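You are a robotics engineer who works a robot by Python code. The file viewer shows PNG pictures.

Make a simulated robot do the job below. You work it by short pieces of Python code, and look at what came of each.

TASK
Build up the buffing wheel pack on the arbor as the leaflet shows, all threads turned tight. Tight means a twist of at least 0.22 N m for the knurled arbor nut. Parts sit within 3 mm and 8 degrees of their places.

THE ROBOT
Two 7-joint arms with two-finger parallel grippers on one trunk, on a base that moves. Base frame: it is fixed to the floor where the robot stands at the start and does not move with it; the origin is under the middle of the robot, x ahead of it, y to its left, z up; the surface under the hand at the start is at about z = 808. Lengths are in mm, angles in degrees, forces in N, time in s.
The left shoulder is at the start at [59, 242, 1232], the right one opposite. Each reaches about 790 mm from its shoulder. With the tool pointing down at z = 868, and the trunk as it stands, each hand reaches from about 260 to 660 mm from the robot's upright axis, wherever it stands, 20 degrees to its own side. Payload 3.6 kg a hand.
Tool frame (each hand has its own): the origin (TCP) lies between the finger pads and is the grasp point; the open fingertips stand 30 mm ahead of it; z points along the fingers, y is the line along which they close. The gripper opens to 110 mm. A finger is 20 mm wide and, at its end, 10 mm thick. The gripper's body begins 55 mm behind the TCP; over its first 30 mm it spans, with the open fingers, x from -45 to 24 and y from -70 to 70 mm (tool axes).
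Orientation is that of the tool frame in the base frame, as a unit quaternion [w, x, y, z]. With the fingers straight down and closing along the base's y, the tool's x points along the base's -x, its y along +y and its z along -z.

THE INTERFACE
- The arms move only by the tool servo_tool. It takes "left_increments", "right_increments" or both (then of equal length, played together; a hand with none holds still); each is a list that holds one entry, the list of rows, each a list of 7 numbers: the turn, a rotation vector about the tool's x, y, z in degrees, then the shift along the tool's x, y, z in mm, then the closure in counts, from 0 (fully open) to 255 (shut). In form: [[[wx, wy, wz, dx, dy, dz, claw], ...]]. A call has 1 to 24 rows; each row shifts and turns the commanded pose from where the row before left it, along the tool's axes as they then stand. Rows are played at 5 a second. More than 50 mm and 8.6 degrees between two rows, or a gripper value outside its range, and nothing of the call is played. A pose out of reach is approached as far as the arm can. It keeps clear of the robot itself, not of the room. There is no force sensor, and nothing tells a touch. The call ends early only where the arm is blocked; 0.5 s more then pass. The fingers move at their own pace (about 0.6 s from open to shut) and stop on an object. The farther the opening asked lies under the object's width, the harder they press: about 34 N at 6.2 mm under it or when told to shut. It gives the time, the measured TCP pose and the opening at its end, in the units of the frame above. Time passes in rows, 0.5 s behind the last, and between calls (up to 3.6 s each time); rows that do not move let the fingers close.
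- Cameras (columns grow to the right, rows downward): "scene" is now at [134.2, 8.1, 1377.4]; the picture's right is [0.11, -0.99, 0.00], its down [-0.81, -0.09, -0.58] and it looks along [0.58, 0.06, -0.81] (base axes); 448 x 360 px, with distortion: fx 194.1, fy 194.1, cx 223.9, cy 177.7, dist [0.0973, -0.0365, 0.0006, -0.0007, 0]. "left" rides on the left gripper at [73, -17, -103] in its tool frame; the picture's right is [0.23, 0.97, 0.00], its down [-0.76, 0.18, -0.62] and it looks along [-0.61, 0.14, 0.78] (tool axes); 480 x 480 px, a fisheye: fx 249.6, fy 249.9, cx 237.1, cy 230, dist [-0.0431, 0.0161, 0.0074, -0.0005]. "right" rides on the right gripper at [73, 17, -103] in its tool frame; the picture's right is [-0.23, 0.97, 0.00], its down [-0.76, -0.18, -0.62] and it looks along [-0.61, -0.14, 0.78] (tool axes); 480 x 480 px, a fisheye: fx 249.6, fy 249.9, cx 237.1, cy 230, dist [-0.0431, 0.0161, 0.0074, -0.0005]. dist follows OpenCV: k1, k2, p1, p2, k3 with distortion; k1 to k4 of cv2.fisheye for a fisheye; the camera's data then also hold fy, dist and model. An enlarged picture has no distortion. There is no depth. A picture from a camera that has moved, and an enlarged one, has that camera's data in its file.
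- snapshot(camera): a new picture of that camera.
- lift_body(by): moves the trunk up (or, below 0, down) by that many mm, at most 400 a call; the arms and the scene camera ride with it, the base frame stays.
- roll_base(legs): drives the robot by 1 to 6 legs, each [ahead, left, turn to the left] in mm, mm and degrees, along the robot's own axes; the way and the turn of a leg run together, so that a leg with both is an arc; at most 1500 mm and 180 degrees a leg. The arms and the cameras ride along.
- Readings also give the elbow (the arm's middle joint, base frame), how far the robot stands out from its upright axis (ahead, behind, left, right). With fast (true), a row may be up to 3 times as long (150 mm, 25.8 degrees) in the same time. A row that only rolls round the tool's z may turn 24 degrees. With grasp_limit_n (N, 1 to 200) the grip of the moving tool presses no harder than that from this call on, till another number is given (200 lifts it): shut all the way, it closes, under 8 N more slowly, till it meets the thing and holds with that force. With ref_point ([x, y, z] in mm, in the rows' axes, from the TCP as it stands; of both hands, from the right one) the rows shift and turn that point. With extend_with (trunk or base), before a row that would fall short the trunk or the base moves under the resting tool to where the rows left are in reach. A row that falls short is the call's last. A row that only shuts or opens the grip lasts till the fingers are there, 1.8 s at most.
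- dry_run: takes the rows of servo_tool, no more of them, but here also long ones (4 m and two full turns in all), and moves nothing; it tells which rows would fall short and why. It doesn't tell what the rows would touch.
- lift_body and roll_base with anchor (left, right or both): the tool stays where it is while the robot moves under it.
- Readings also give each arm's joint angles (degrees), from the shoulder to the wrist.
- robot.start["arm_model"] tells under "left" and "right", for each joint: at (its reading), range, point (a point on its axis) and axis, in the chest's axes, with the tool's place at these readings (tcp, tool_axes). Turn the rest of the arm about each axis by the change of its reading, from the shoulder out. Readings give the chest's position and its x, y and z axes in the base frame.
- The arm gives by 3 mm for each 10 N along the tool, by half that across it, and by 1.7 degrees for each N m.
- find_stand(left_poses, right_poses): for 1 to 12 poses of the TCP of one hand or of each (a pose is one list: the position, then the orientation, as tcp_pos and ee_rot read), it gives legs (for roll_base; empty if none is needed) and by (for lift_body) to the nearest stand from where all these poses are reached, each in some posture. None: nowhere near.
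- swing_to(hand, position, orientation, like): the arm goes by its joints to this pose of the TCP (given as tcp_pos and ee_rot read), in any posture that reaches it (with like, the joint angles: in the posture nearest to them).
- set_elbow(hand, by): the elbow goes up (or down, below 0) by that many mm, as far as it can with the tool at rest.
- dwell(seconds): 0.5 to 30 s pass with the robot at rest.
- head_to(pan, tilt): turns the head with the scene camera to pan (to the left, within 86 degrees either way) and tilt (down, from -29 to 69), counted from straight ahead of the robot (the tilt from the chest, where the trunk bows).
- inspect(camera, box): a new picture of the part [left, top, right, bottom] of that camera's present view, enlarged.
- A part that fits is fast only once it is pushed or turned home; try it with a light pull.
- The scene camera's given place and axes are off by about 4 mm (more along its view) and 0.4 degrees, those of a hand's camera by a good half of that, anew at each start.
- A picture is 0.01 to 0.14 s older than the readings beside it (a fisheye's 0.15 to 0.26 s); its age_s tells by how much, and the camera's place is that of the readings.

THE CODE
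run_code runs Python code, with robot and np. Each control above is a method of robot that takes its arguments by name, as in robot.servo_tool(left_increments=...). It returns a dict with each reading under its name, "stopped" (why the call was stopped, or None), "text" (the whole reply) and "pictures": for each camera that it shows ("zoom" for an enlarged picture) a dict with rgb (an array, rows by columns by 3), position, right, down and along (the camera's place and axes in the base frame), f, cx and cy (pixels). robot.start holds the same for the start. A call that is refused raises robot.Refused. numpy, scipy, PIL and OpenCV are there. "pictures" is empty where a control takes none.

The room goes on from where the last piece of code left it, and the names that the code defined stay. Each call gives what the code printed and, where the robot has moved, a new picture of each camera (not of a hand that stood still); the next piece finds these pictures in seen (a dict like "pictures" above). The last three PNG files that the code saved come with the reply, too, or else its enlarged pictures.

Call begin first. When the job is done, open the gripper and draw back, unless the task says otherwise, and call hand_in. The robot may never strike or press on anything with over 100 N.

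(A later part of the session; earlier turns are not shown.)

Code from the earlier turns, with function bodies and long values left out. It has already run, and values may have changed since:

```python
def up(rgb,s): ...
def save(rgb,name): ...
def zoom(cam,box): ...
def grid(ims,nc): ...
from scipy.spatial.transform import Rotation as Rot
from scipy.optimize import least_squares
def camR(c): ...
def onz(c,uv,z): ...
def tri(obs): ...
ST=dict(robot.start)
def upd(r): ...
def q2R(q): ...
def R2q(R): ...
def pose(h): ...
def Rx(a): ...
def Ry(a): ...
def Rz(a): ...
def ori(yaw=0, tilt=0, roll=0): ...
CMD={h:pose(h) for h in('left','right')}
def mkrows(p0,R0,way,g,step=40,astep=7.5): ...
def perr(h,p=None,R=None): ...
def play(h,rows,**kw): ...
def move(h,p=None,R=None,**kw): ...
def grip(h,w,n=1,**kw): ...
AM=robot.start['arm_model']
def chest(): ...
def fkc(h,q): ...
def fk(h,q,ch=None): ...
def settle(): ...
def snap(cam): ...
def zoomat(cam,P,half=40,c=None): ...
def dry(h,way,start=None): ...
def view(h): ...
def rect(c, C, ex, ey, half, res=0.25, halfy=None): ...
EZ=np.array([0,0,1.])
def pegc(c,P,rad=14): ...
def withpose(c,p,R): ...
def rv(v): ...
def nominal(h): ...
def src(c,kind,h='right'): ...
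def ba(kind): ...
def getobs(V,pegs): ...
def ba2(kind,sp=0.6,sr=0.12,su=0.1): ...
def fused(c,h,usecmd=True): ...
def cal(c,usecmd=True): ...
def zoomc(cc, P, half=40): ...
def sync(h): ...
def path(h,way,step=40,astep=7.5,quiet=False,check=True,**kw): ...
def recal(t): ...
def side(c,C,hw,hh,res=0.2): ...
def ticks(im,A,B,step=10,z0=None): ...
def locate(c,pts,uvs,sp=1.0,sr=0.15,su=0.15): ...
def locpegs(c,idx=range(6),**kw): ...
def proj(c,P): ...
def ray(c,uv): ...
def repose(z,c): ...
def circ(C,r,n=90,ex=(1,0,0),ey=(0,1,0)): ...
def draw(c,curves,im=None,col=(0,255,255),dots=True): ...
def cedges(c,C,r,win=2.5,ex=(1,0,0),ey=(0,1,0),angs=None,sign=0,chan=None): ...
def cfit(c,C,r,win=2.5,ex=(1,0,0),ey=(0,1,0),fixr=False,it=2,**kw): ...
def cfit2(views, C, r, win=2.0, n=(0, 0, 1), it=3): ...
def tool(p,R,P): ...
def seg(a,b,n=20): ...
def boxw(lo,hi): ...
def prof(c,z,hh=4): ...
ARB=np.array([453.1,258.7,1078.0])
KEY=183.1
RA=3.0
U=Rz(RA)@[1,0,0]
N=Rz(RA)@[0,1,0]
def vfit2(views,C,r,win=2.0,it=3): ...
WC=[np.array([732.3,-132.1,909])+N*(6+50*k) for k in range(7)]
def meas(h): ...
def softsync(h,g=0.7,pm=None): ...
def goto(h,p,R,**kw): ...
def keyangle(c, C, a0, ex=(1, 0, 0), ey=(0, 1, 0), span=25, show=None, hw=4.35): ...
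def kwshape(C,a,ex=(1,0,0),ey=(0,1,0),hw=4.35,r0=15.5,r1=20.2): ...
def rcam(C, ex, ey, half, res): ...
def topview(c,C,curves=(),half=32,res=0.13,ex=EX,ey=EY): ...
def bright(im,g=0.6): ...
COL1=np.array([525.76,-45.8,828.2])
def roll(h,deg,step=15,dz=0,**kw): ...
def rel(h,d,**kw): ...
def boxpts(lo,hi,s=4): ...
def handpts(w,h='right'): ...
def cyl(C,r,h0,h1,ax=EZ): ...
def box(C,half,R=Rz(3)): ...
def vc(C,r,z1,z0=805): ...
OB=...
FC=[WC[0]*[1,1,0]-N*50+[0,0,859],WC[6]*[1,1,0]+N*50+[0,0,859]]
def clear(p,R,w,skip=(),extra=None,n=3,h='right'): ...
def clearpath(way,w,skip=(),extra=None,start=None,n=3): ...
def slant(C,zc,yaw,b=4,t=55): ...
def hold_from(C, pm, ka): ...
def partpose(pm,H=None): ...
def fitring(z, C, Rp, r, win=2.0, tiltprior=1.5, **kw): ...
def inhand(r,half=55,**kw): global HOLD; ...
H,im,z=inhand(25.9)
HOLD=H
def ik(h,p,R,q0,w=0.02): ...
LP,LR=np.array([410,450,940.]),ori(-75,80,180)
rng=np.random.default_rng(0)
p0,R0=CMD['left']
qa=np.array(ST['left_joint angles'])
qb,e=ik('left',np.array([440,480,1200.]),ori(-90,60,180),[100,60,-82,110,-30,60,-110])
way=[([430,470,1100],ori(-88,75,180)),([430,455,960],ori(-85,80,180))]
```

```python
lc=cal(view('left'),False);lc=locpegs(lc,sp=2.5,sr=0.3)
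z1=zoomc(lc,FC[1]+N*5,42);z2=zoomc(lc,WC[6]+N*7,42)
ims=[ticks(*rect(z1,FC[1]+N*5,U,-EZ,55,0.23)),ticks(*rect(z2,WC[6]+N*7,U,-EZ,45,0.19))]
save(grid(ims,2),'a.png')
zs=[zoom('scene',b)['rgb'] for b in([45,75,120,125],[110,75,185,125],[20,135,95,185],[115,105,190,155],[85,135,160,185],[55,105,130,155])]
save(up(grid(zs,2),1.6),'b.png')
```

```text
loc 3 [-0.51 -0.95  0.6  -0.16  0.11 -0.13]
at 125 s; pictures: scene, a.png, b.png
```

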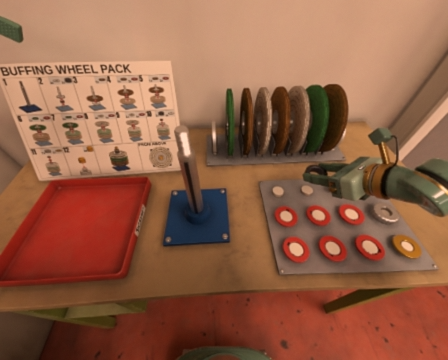

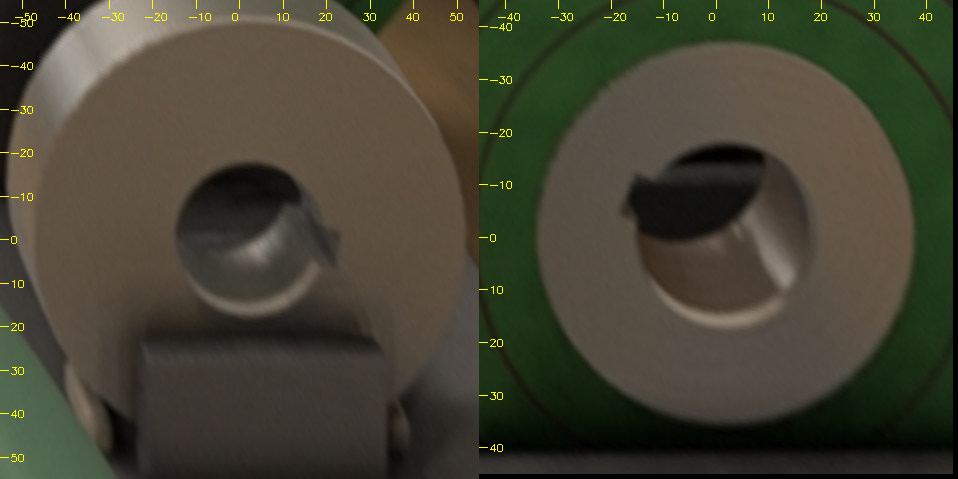

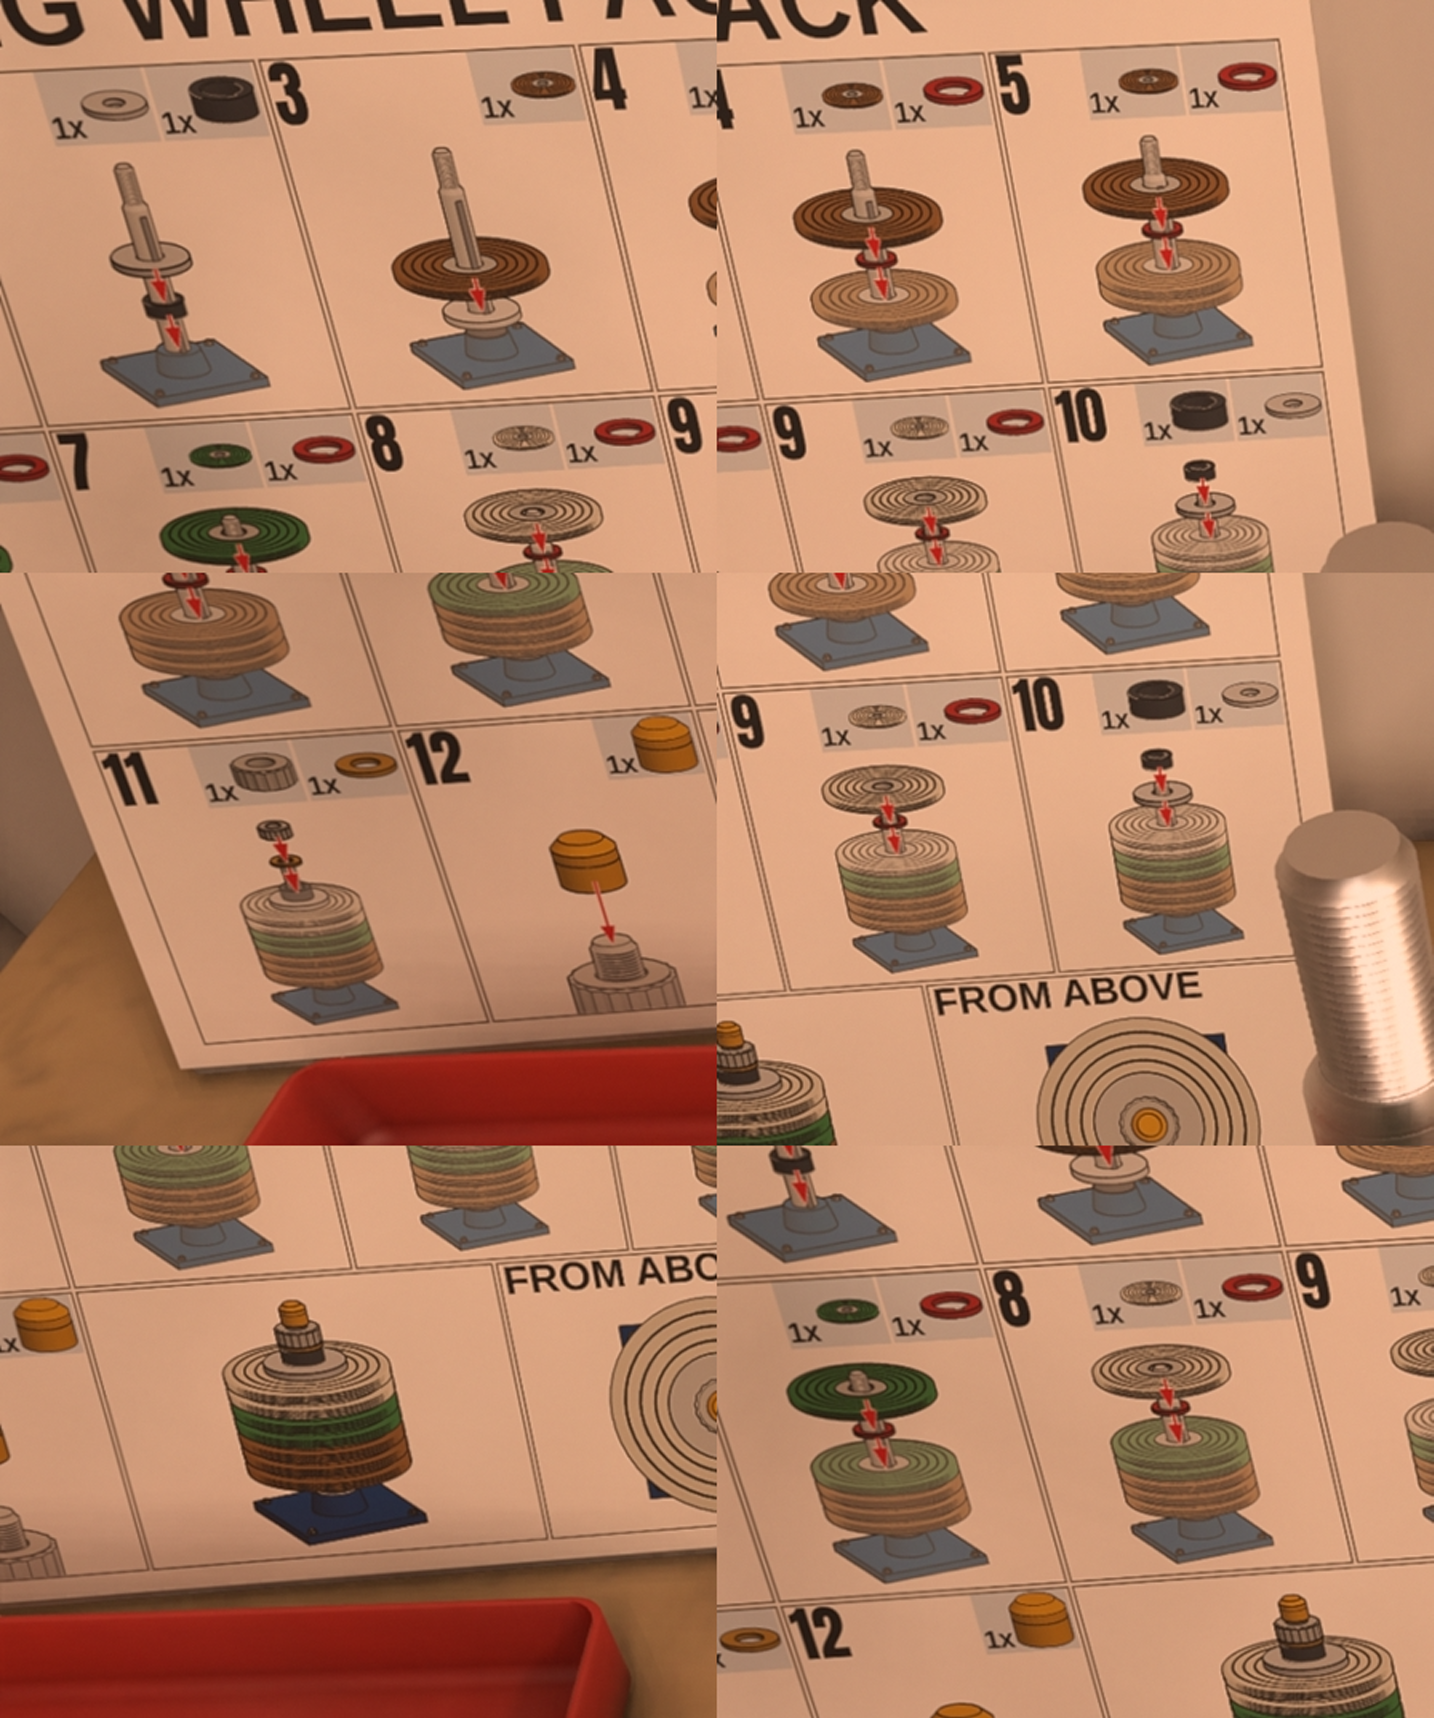

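```python
def tcp_for(C,ka=None,H=None):
    H=H or HOLD;Rp=Rz(KEY if ka is None else ka);R=Rp@H[1].T;return np.array(C,float)-R@H[0],R
def onarb(z,dk=0): return tcp_for([ARB[0],ARB[1],z],KEY+dk)
def loadpts(r,t,H=None):
    H=H or HOLD;P=np.concatenate([circ([0,0,z],rr,60) for z in(0,-t) for rr in np.linspace(17,r,4)]);return H[0]+P@H[1].T
p,R=onarb(1110);print(p,np.degrees(Rot.from_matrix(R@ori(90,55,180).T).as_rotvec()))
way=[([490,-20,1020],ori(70,55,180)),(p+[0,-90,15],R),(p+[0,0,15],R),(p,R)]
print(clearpath(way,51,extra=loadpts(26,20)))
path('right',way);goto('right',p,R)
c,pm=meas('right');z=zoomc(c,ARB+[0,0,10],55)
T=cfit(z,ARB,9.5,2);print('tip',T, 'part',partpose(pm)[0])
save(grid([bright(draw(z,[circ(T[0],T[1],40)])),topview(z,ARB,[circ(ARB,9.5)],half=30,res=0.125)],2),'a.png')
```

```text
[ 453.24  244.88 1118.49] [-0.1  -0.11  1.24]
[(13.0, 'load', 'thread'), (20.5, 'finger', 'thread'), (60.0, 'load', 'shaft')]
right at [ 453.1  246.  1117.6] err [-0.14  1.12 -0.89] [-0.07 -0.09  0.02] w 50.9
goto [ 453.24  244.88 1118.49] bias [ 0.48  1.14 -1.63] [-0.13 -0.11  0.06]
tip (array([ 451.84,  259.06, 1078.  ]), np.float64(9.551033778994288), np.float64(0.6111111111111112)) part [ 453.09  258.16 1109.34]
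at 129 s; pictures: scene, right, a.png
```

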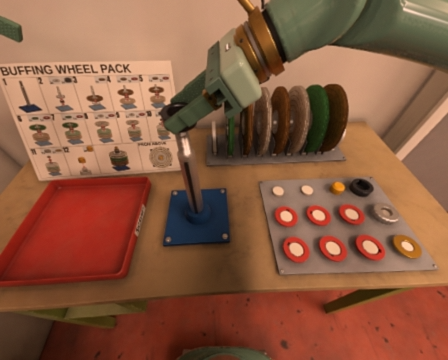

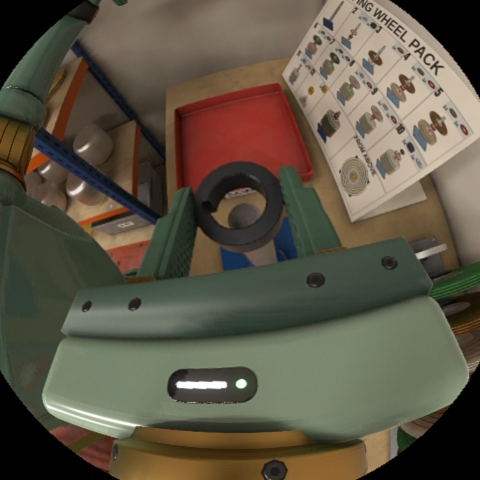

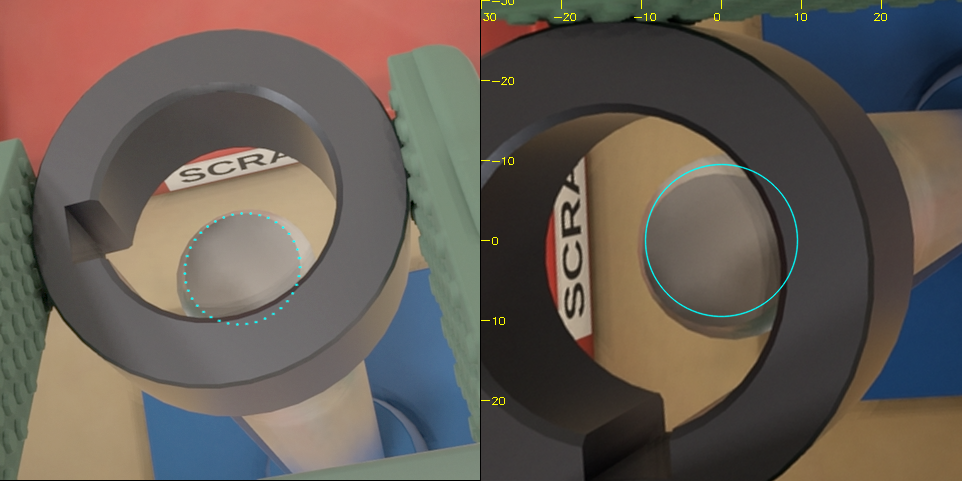

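```python
move('right',*onarb(1078),step=15)
c,pm=meas('right');z=zoomc(c,ARB,50);Cp,Rp=partpose(pm)
T=cfit(z,ARB,9.3,1.2);print('tip',T,'part',Cp,cfit(z,Cp,25.9,1.5))
save(grid([bright(topview(z,ARB,[],half=28,res=0.1)),bright(topview(z,ARB,[circ(T[0],T[1]),circ(Cp,16.2)],half=28,res=0.1))],2),'a.png')
```

```text
right at [ 450.8  245.2 1086.7] err [-2.44  0.32  0.21] [-0.18 -0.13 -0.09] w 50.9
tip (array([ 452.61,  258.76, 1078.  ]), np.float64(9.613462534090436), np.float64(0.5222222222222223)) part [ 451.29  259.12 1078.31] (array([ 451.31,  258.98, 1078.31]), np.float64(25.83424027610894), np.float64(0.8))
at 130 s; pictures: scene, right, a.png
```

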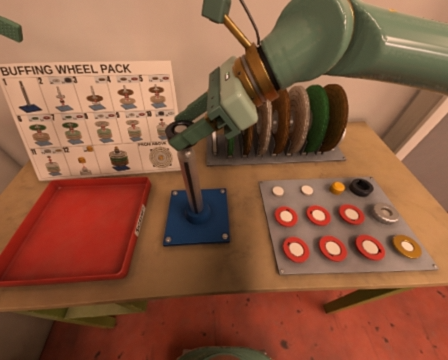

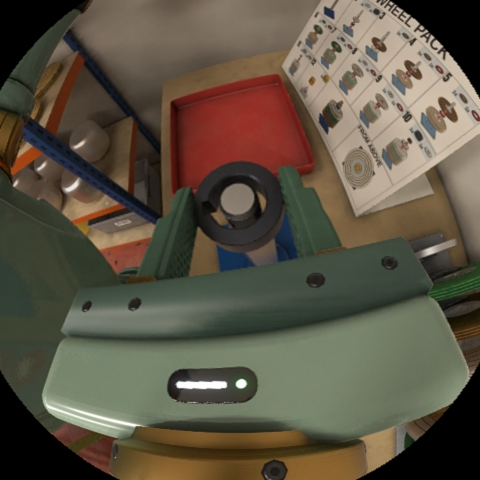

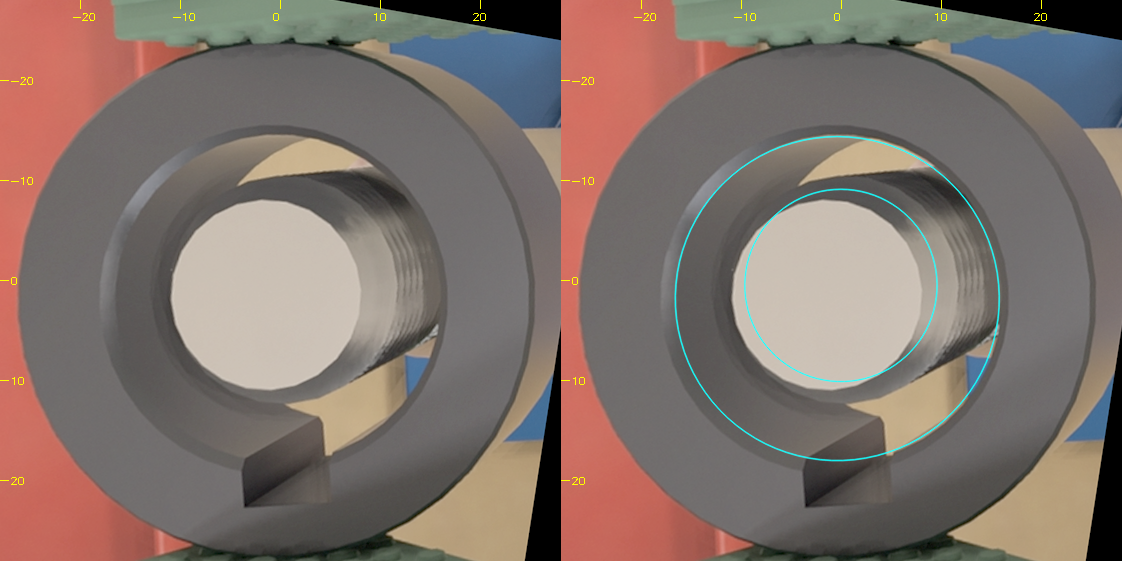

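```python
T=cfit(z,ARB+[-1.4,1.4,0],9.4,1.2);print(T)
ARB=np.array([452.4,259.5,1078.])
softsync('right',pm=pm)
move('right',*onarb(1060),step=10)
move('right',*onarb(1042),step=6)
def keyshape(zz): return kwshape([ARB[0],ARB[1],zz],KEY,hw=3.75,r0=15.4,r1=19.1)
c,pm=meas('right');Cp,Rp=partpose(pm);print(Cp,np.degrees(Rot.from_matrix(Rp@Rz(KEY).T).as_rotvec()))
z=zoomc(c,Cp,50)
sc=snap('scene');zs=zoomat('scene',ARB-[0,0,50],37,sc)
save(grid([bright(z['rgb']),bright(draw(z,[keyshape(1019),kwshape(Cp,0,Rp[:,0],Rp[:,1])],dots=False)),up(bright(zs['rgb']),1.3)],3),'a.png')
```

```text
(array([ 451.65,  260.14, 1078.  ]), np.float64(9.466754768758646), np.float64(1.0))
right at [ 452.9  246.4 1068.8] err [0.36 0.72 0.31] [-0.07 -0.09  0.02] w 50.9
right at [ 452.3  244.9 1049.2] err [-0.24 -0.78 -1.29] [-0.11  0.01  0.17] w 50.9
[ 452.23  259.02 1041.22] [-0.02 -0.03  0.16]
at 132 s; pictures: scene, right, a.png
```

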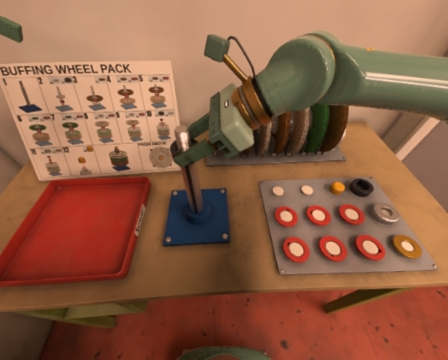

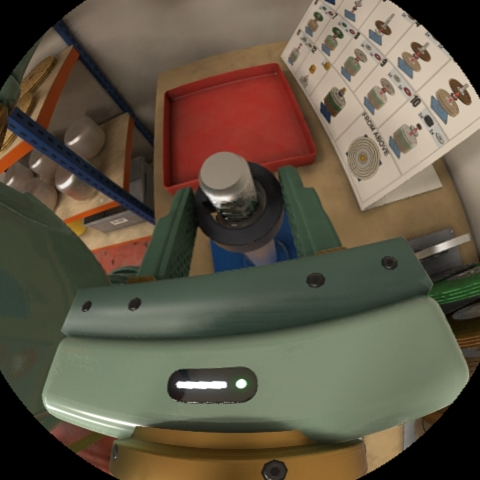

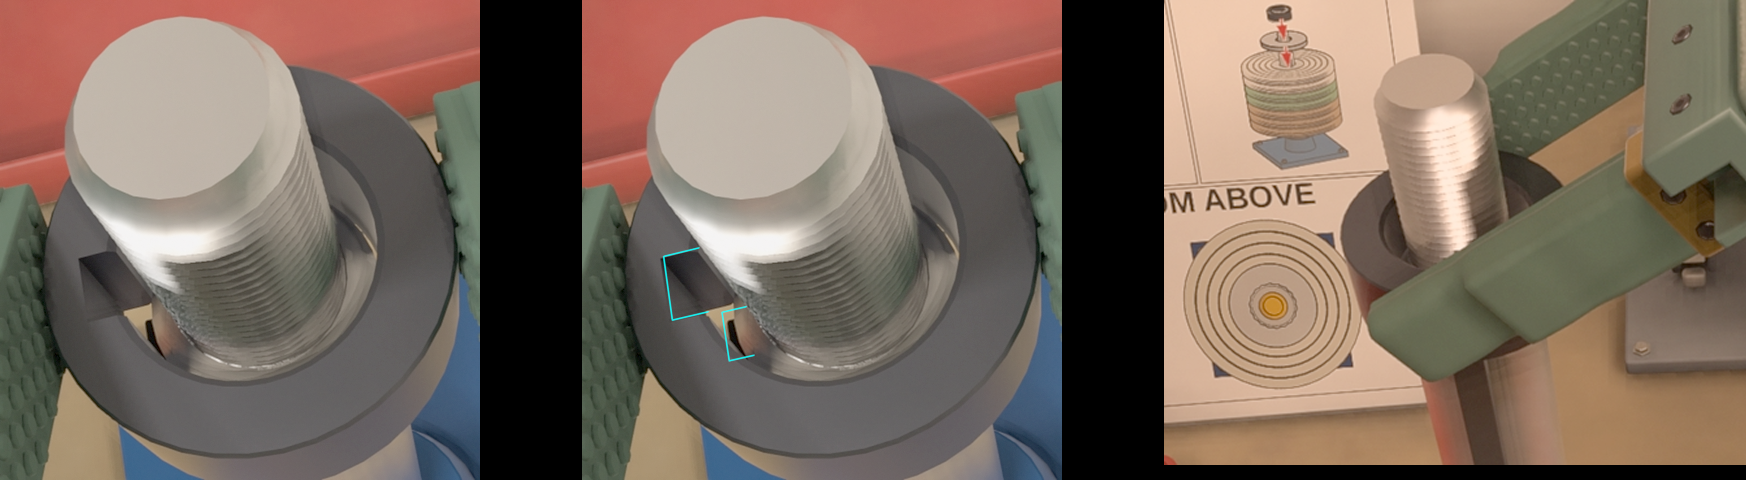

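```python
for zz in(1037,1032,1027):
    move('right',*onarb(zz),step=3)
c,pm=meas('right');Cp,Rp=partpose(pm);print(Cp)
z=zoomc(c,Cp,50)
save(grid([bright(z['rgb']),bright(draw(z,[keyshape(1019),kwshape(Cp,0,Rp[:,0],Rp[:,1])],dots=False))],2),'a.png')
```

```text
right at [ 453.1  245.4 1045.7] err [ 0.56 -0.28  0.21] [-0.11  0.01  0.17] w 50.9
right at [ 452.   246.1 1041.4] err [-0.54  0.42  0.91] [ 0.    0.05 -0.08] w 50.9
right at [ 452.2  246.  1036.4] err [-0.34  0.32  0.91] [ 0.04 -0.13 -0.09] w 50.9
[ 452.4   259.92 1027.65]
at 134 s; pictures: scene, right, a.png
```

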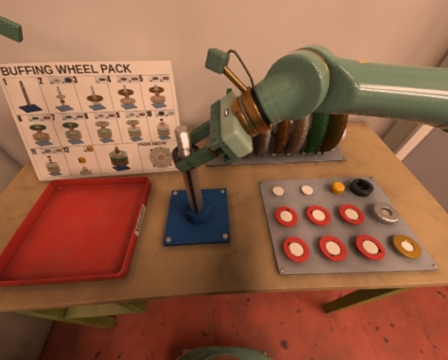

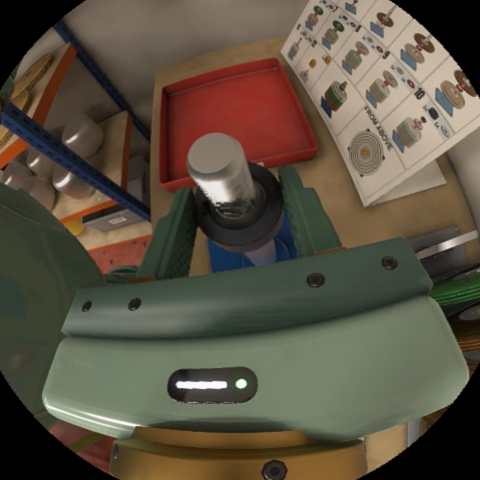

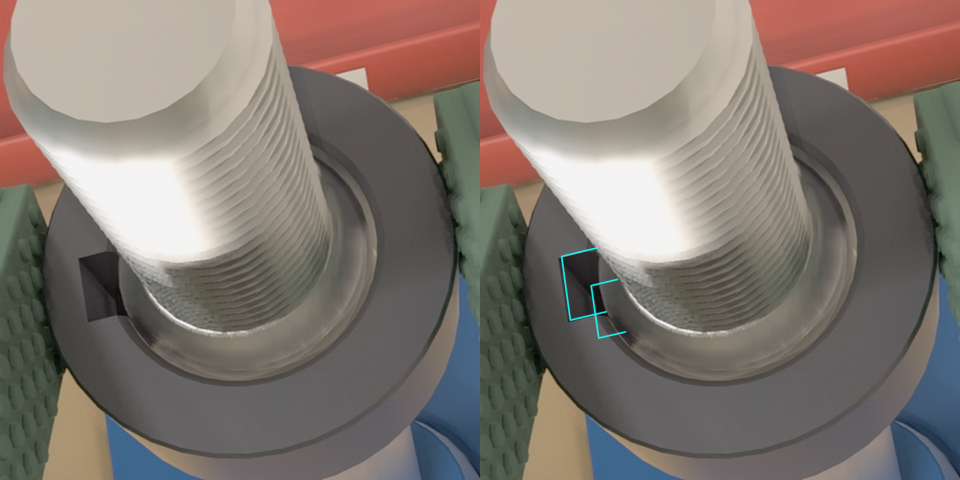

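```python
def slide(zs,dk=0,step=8,lim=3.5):
    for zz in zs:
        p,R=onarb(zz,dk);move('right',p,R,step=step,quiet=True);e=perr('right')
        print(round(zz,1),*e,ST['right_width'])
        if e[0][2]>lim: print('BLOCKED?');return False
    return True
p,R=onarb(860);print(clearpath([(p,R)],62,n=5))
slide([1005,975,945,915,885,868])
c,pm=meas('right');print(partpose(pm)[0],ST['right_joint angles'],ST['right_elbow'])
lc=cal(view('left'),False);save(bright(zoomc(lc,[452,259,860],45)['rgb']),'a.png')
```

```text
[(3.0, 'finger', 'boss'), (12.2, 'finger', 'key'), (14.2, 'finger', 'shaft'), (18.2, 'finger', 'thread'), (24.1, 'cam', 'shaft')]
1005 [ 0.46 -0.48  0.71] [ 0.   -0.09 -0.16] 50.9
975 [0.56 0.62 1.81] [ 0.01 -0.16 -0.02] 50.9
945 [0.46 0.92 0.61] [ 0.04 -0.13 -0.09] 50.9
915 [-0.24 -0.08  1.01] [ 0.18  0.02 -0.01] 50.9
885 [-0.14 -0.18  1.91] [-0.03  0.02 -0.01] 50.9
868 [0.16 0.42 0.91] [ 0.19 -0.13 -0.09] 50.9
[453.26 260.49 869.38] [89.8, 30.1, -97.2, 107.5, -92.1, 32.1, -34.1] [375.5, -182.6, 1044.6]
at 142 s; pictures: scene, right, a.png
```

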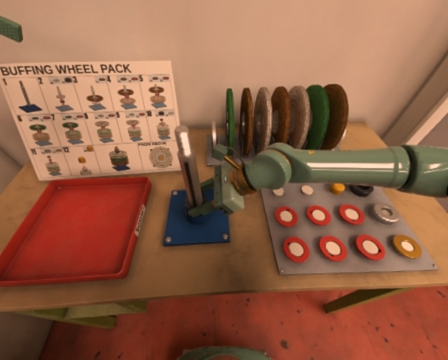

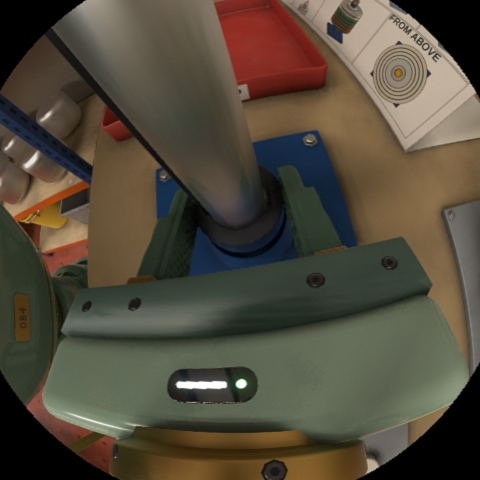

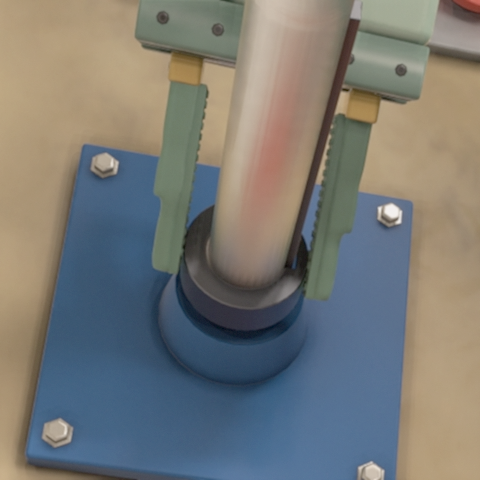

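```python
slide([863,860,857.5],step=2,lim=2.8)
c,pm=meas('right');print('seated top',partpose(pm)[0])
grip('right',70)
softsync('right')
p,R=CMD['right'];path('right',[(p+[0,-45,15],R),(p+[0,-80,80],R)])
c,pm=meas('right');z=zoomc(c,[452,259,850],50);save(ticks(*side(z,[ARB[0],ARB[1],845],40,40,0.15),z0=845),'a.png')
```

```text
863 [0.06 0.92 1.31] [ 0.19 -0.13 -0.09] 50.9
860 [ 0.26 -1.48  0.31] [ 0.18  0.02 -0.01] 50.9
857.5 [ 0.46 -0.58  3.41] [ 0.29 -0.09  0.02] 50.9
BLOCKED?
seated top [453.14 260.42 861.49]
right width 69.8
right at [453.6 165.6 948. ] err [ 0.72 -0.13  0.84] [-0.02 -0.05 -0.15] w 69.8
at 146 s; pictures: scene, right, a.png
```

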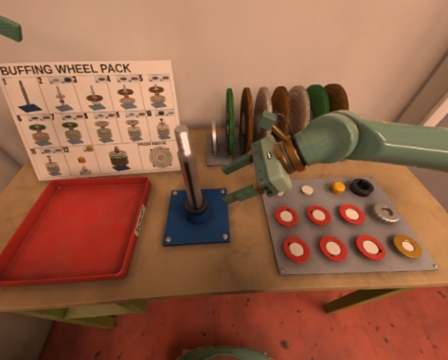

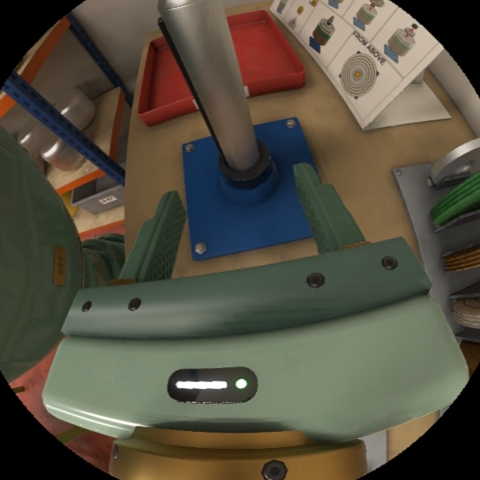

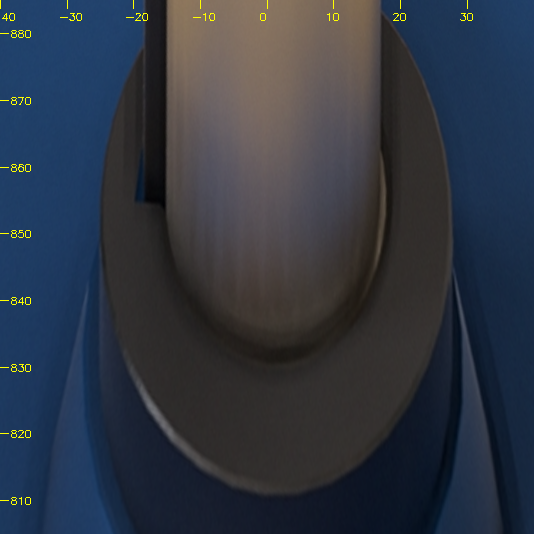

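```python
ARB=np.array([452.8,259.7,1078.]);OB['a_col1']=vc(ARB,26,861)
def rimpose(C,t,rho,rollv=180):
    R=ori(RA,t,rollv);return np.array(C)-(rho+30)*R[:,2],R
for t in(74,78,82):
    p,R=rimpose(FC[0],t,27);print(t,p,clear(p,R,30,n=5))
p,R=rimpose(FC[0],78,27)
pre=p-R[:,2]*45
way=[([480,60,980],ori(70,55,180)),([580,-140,960],ori(25,65,180)),(pre+[0,0,30],R),(pre,R)]
print(clearpath(way,30,n=5),dry('right',way+[(p,R),(p+[0,0,50],R)]))
```

```text
74 [ 679.89 -178.91  874.71] [(1.1, 'body', 'w0'), (8.0, 'finger', 's0'), (10.0, 'finger', 'f0'), (12.0, 'finger', 'w0'), (18.8, 'finger', 'fs0')]
78 [ 678.92 -178.96  870.85] [(4.6, 'body', 'w0'), (8.0, 'finger', 's0'), (10.0, 'finger', 'f0'), (12.0, 'finger', 'w0'), (16.9, 'finger', 'fs0')]
82 [ 678.23 -178.99  866.93] [(7.6, 'wrist', 'col2'), (8.0, 'finger', 's0'), (8.1, 'body', 'w0'), (10.0, 'finger', 'f0'), (12.0, 'finger', 'w0')]
[(-2.8, 'finger', 'w0'), (18.1, 'body', 'cap'), (20.8, 'finger', 's0'), (21.8, 'body', 'col2'), (26.0, 'finger', 'f0')] every row is in reach
at 146 s; pictures: scene
```

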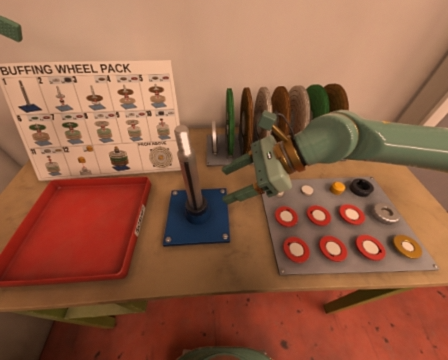

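```python
def safepath(way,w=None,skip=(),extra=None,minc=3,**kw):
    w=ST['right_width'] if w is None else w
    cl=clearpath(way,w,skip,extra);print('clear',cl)
    if cl[0][0]<minc: raise RuntimeError('too close')
    return path('right',way,**kw)
grip('right',30)
p,R=rimpose(FC[0],79,27);pre=p-R[:,2]*45
safepath([([480,60,980],ori(70,55,180)),([560,-180,950],ori(25,65,180)),(pre+[-20,0,30],R),(pre,R)])
goto('right',pre,R);print(ST['right_joint angles'],ST['right_elbow'])
c,pm=meas('right');z=zoomc(c,FC[0],60)
cur=[circ(FC[0]+N*s,48,60,U,EZ) for s in(-5,5)]+[circ(WC[0]+N*s,99,120,U,EZ) for s in(-7,7)]
save(grid([up(z['rgb'],1.5),up(draw(z,cur),1.5)],2),'a.png')
```

```text
right width 30.1
clear [(11.8, 'finger', 'w0'), (15.0, 'body', 'cap'), (18.9, 'body', 'col2')]
right at [ 634.2 -181.5  878.1] err [-0.41 -0.22 -0.36] [-0.13  0.12 -0.14] w 30.1
goto [ 634.61 -181.28  878.46] bias [ 0.22  0.51 -0.03] [-0.11  0.12 -0.25]
[22.3, 17.2, 11.0, 102.2, -157.7, 43.1, -27.2] [175.7, -147.4, 826.2]
at 152 s; pictures: scene, right, a.png
```

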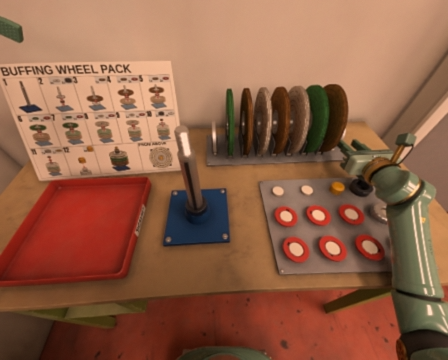

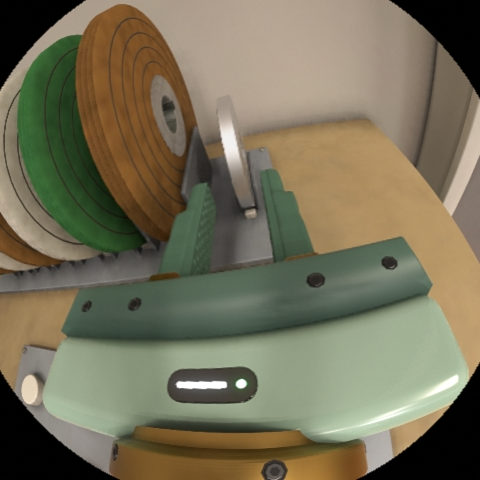

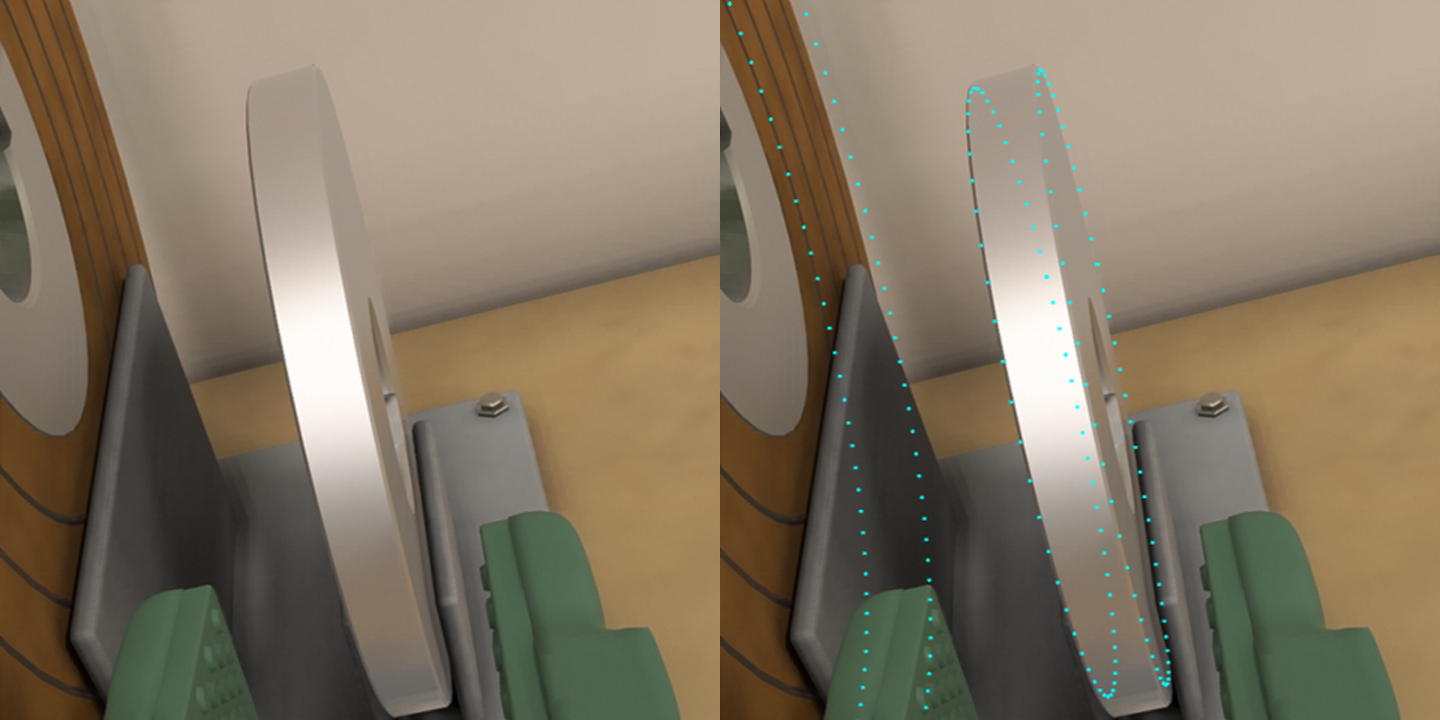

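```python
def armclear(h,q,n=3):
    a,B,pts,_=fk(h,q);o=[]
    for nm,A,Bp,r in(('upper',pts[1],pts[3],55),('elbow',pts[3],pts[4],55),('fore',pts[4],pts[5],46),('wr',pts[5],pts[6],50)):
        P=seg(A,Bp,25)
        for b,f in OB.items(): o.append((round(float(f(P).min()-r),1),nm,b))
    return sorted(o)[:n]
q=np.array(ST['right_joint angles']);print(armclear('right',q),fk('right',q)[2])
def ikel(h,p,R,q0,ez):
    rg=np.array(AM[h]['range']);q0=np.clip(np.array(q0,float),rg[:,0]+1,rg[:,1]-1);ch=chest()
    def f(q):
        a,B,pts,_=fk(h,q,ch);return np.r_[a-p,3*np.degrees(Rot.from_matrix(B@R.T).as_rotvec()),0.1*(pts[3,2]-ez)]
    s=least_squares(f,q0,bounds=(rg[:,0],rg[:,1]));return s.x,np.linalg.norm(s.fun[:6])
for P in(pre,p):
    for ez in(830,870,920,980,1050,1120):
        for q0 in(q,[60,60,-70,100,-20,-40,-80],[60,60,-70,100,150,40,80],[60,60,-70,100,80,-40,-150]):
            s,e=ikel('right',P,R,q0,ez);el=fk('right',s)[2][3]
            if e<1 and abs(el[2]-ez)<15: print(ez,s.round(0),el.round(0),armclear('right',s,1))
    print()
```

```text
[(-22.6, 'elbow', 'table'), (-13.6, 'fore', 'table'), (0.6, 'fore', 'plate')] [[  98.68   16.2  1109.22]
 [  98.69  -51.8  1109.22]
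 [ 113.66  -79.52 1021.04]
 [ 176.37 -149.39  821.75]
 [ 270.04 -169.62  834.3 ]
 [ 446.94 -192.24  915.23]
 [ 500.83 -189.26  904.5 ]]
830 [  22.   22.    6.  102. -160.   39.  -17.] [ 172. -174.  830.] [(-15.7, 'elbow', 'table')]
830 [  21.   26.    4.  102.   38.  -37. -172.] [ 170. -188.  836.] [(-10.6, 'elbow', 'table')]
830 [  21.   26.    4.  102.   38.  -37. -172.] [ 170. -188.  836.] [(-10.6, 'elbow', 'table')]
870 [  22.   38.   -8.  102.   23.  -31. -147.] [ 167. -242.  870.] [(13.9, 'elbow', 'table')]
870 [  22.   38.   -8.  102.   23.  -31. -147.] [ 167. -242.  870.] [(13.9, 'elbow', 'table')]
920 [  27.   52.  -25.  102.    3.  -29. -114.] [ 176. -289.  920.] [(26.0, 'wr', 'col2')]
920 [ 29.  54. -28. 102. 164.  30.  58.] [ 179. -296.  930.] [(25.7, 'wr', 'col2')]
920 [  27.   52.  -25.  102.    3.  -29. -114.] [ 176. -289.  920.] [(26.0, 'wr', 'col2')]
980 [ 44.  63. -51. 102. -14. -34. -80.] [ 197. -320.  980.] [(26.0, 'wr', 'col2')]
980 [ 44.  63. -51. 102. 149.  34.  83.] [ 197. -320.  980.] [(26.0, 'wr', 'col2')]
980 [ 44.  63. -51. 102. -14. -34. -80.] [ 197. -320.  980.] [(26.0, 'wr', 'col2')]
1050 [ 81.  67. -99. 102. -22. -43. -49.] [ 233. -329. 1050.] [(26.0, 'wr', 'col2')]
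1050 [ 81.  67. -99. 102. 135.  43. 108.] [ 233. -329. 1050.] [(26.0, 'wr', 'col2')]
1050 [ 81.  67. -99. 102. -22. -43. -49.] [ 233. -329. 1050.] [(26.0, 'wr', 'col2')]
1120 [ 114.   58. -144.  102.  -21.  -56.  -22.] [ 280. -307. 1120.] [(26.0, 'wr', 'col2')]
1120 [ 114.   58. -144.  102.  129.   56.  128.] [ 280. -307. 1120.] [(26.0, 'wr', 'col2')]
1120 [ 114.   58. -144.  102.  -21.  -56.  -22.] [ 280. -307. 1120.] [(26.0, 'wr', 'col2')]

830 [  31.   13.   12.   91. -156.   41.  -36.] [ 220. -125.  830.] [(-27.3, 'elbow', 'r5')]
870 [  30.   31.   -8.   91. -164.   29.    2.] [ 207. -209.  861.] [(-1.4, 'elbow', 'wash')]
870 [  31.   34.  -12.   91.   26.  -28. -155.] [ 207. -223.  870.] [(3.6, 'elbow', 'wash')]
870 [  31.   34.  -12.   91.   26.  -28. -155.] [ 207. -223.  870.] [(3.6, 'elbow', 'wash')]
920 [  38.   48.  -32.   91.    2.  -25. -115.] [ 216. -272.  920.] [(17.3, 'wr', 'col2')]
920 [ 41.  50. -37.  91. 164.  26.  61.] [ 219. -280.  931.] [(16.9, 'wr', 'col2')]
920 [  38.   48.  -32.   91.    2.  -25. -115.] [ 216. -272.  920.] [(17.3, 'wr', 'col2')]
980 [ 55.  58. -61.  91. -17. -30. -76.] [ 236. -302.  980.] [(17.3, 'wr', 'col2')]
980 [ 55.  58. -61.  91. 148.  30.  88.] [ 236. -302.  980.] [(17.3, 'wr', 'col2')]
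980 [ 55.  58. -61.  91. -17. -30. -76.] [ 236. -302.  980.] [(17.3, 'wr', 'col2')]
1050 [  86.   60. -105.   91.  -24.  -40.  -44.] [ 271. -307. 1050.] [(17.3, 'wr', 'col2')]
1050 [  86.   60. -105.   91.  135.   40.  116.] [ 271. -307. 1050.] [(17.3, 'wr', 'col2')]
1050 [  86.   60. -105.   91.  -24.  -40.  -44.] [ 271. -307. 1050.] [(17.3, 'wr', 'col2')]
1120 [ 112.   49. -146.   91.  -21.  -54.  -15.] [ 318. -276. 1120.] [(17.3, 'wr', 'col2')]
1120 [ 112.   49. -146.   91.  130.   54.  137.] [ 318. -276. 1120.] [(17.3, 'wr', 'col2')]
1120 [ 112.   49. -146.   91.  -21.  -54.  -15.] [ 318. -276. 1120.] [(17.3, 'wr', 'col2')]
at 152 s; pictures: none, as the robot has not moved
```

```python
lc=cal(snap('left'),False);z1=zoomc(lc,[270,-170,830],50)
upd(robot.head_to(pan=-70,tilt=50));sc=snap('scene');z2=zoomat('scene',[270,-170,830],70,sc);upd(robot.head_to(pan=0,tilt=50))
save(grid([up(z1['rgb'],1.5),up(z2['rgb'],1.8)],2),'a.png')
r=upd(robot.set_elbow(hand='right',by=60));print(r['stopped'],ST['right_joint angles'],ST['right_elbow'])
```

```text
None [21.1, 29.9, 0.2, 102.1, -163.5, 35.0, -3.3] [165.2, -204.6, 848.0]
at 157 s; pictures: scene, a.png
```

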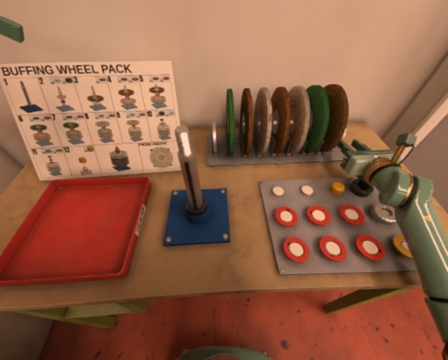

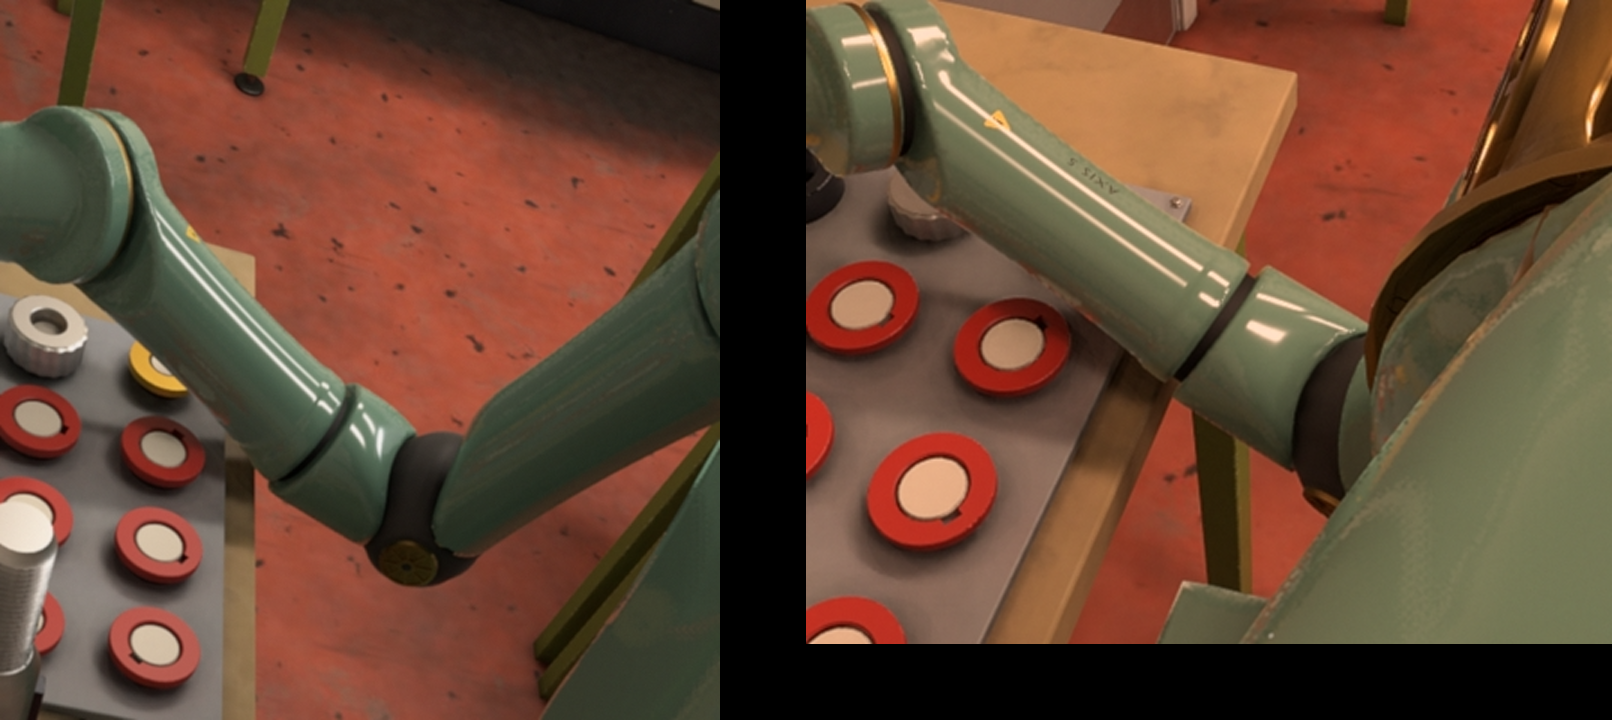

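```python
def armclear(h,q,n=3):
    a,B,pts,_=fk(h,q);o=[]
    for nm,A,Bp,r in(('upper',pts[1],pts[3],48),('elbow',pts[3],pts[4],42),('fore',pts[4],pts[5],38),('wr',pts[5],pts[6],48)):
        P=seg(A,Bp,25)
        for b,f in OB.items(): o.append((round(float(f(P).min()-r),1),nm,b))
    return sorted(o)[:n]
def swivel(pts):
    s,e,w=pts[1],pts[3],pts[5];a=(w-s)/np.linalg.norm(w-s);d=-EZ+a*a[2];d/=np.linalg.norm(d);v=e-s
    return np.degrees(np.arctan2(v@np.cross(a,d),v@d))
def predict(way,h='right',q=None,start=None,verbose=False):
    q=np.array(ST[h+'_joint angles'] if q is None else q,float);p,R=start or CMD[h];rows,_,_=mkrows(p,R,way,0,25,6)
    rg=np.array(AM[h]['range']);ch=chest();worst=(1e9,);ml=(1e9,);me=0;sw0=swivel(fk(h,q)[2]);m6=1e9
    for r in rows:
        p=p+R@np.array(r[3:6]);R=R@rv(r[:3]);q0=np.clip(q,rg[:,0]+.5,rg[:,1]-.5)
        def f(x):
            a,B,pts,_=fk(h,x,ch);return np.r_[a-p,3*np.degrees(Rot.from_matrix(B@R.T).as_rotvec()),0.05*(swivel(pts)-sw0),0.005*(x-q0)]
        s=least_squares(f,q0,bounds=(rg[:,0],rg[:,1]),xtol=1e-4,ftol=1e-4);q=s.x;me=max(me,np.linalg.norm(s.fun[:6]))
        worst=min(worst,armclear(h,q,1)[0]);m=np.minimum(q-rg[:,0],rg[:,1]-q);ml=min(ml,(round(float(m.min()),1),int(m.argmin())+1));m6=min(m6,abs(q[5]))
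        if verbose: print(p.round(0),q.round(0),fk(h,q)[2][3].round(0))
    return dict(arm=worst,limit=ml,err=round(float(me),1),min_q6=round(float(m6)),q=q.round(0))
way=[(pre+[-25,0,50],ori(RA,72,180)),([560,-190,980],ori(25,62,180))]
print(predict(way))
safepath(way)
r=upd(robot.set_elbow(hand='right',by=200));print(r['stopped'],ST['right_joint angles'],ST['right_elbow'])
```

```text
{'arm': (11.5, 'elbow', 'table'), 'limit': (0.0, 5), 'err': 5.4, 'min_q6': 45, 'q': array([  26.,   41.,   16.,  114., -140.,   85.,  -39.])}
clear [(11.7, 'finger', 'w0'), (25.7, 'body', 'cap'), (26.2, 'finger', 's0')]
Traceback (most recent call last):
  File "code51", line 24, in <module>
    safepath(way)
    ~~~~~~~~^^^^^
  File "code48", line 6, in safepath
    return path('right',way,**kw)
  File "code18", line 10, in path
    if 'every row is in reach' not in t: raise RuntimeError(t)
                                         ^^^^^^^^^^^^^^^^^^^^^
RuntimeError: right hand would fall short: row 1 (row 1: joint 5 at its end (1 is at the shoulder); short by 27.0 mm and 3.0 degrees; another posture of the arm reaches the last pose; with extend_with the robot looks for a place from which the rows are in reach)
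at 157 s; pictures: scene
```

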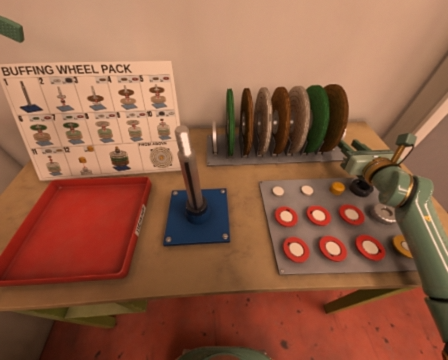

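```python
for way in([(pre+[-20,-15,5],ori(20,78,180)),(pre+[-40,-25,50],ori(40,70,180))],[(pre+[-10,-15,10],ori(25,78,180)),(pre+[-30,-25,70],ori(45,70,180))],[(pre+[-10,-10,0],ori(20,79,180)),(pre+[-30,-25,70],ori(45,70,180))]):
    print(predict(way));print(clearpath(way,30),dry('right',way))
```

```text
{'arm': (14.8, 'elbow', 'table'), 'limit': (17.8, 5), 'err': 0.0, 'min_q6': 36, 'q': array([  30.,   40.,   12.,   91., -114.,   78.,  -71.])}
[(14.8, 'body', 'cap'), (15.9, 'finger', 'w0'), (19.3, 'body', 'col2')] every row is in reach
{'arm': (13.6, 'elbow', 'table'), 'limit': (17.0, 5), 'err': 0.0, 'min_q6': 35, 'q': array([  36.,   42.,    9.,   85., -112.,   84.,  -77.])}
[(14.7, 'finger', 'w0'), (16.0, 'body', 'cap'), (20.7, 'body', 'col2')] every row is in reach
{'arm': (12.8, 'elbow', 'table'), 'limit': (18.0, 5), 'err': 0.0, 'min_q6': 34, 'q': array([  36.,   42.,    9.,   85., -112.,   84.,  -77.])}
[(13.1, 'body', 'cap'), (14.3, 'finger', 'w0'), (16.5, 'body', 'col2')] every row is in reach
at 157 s; pictures: scene
```

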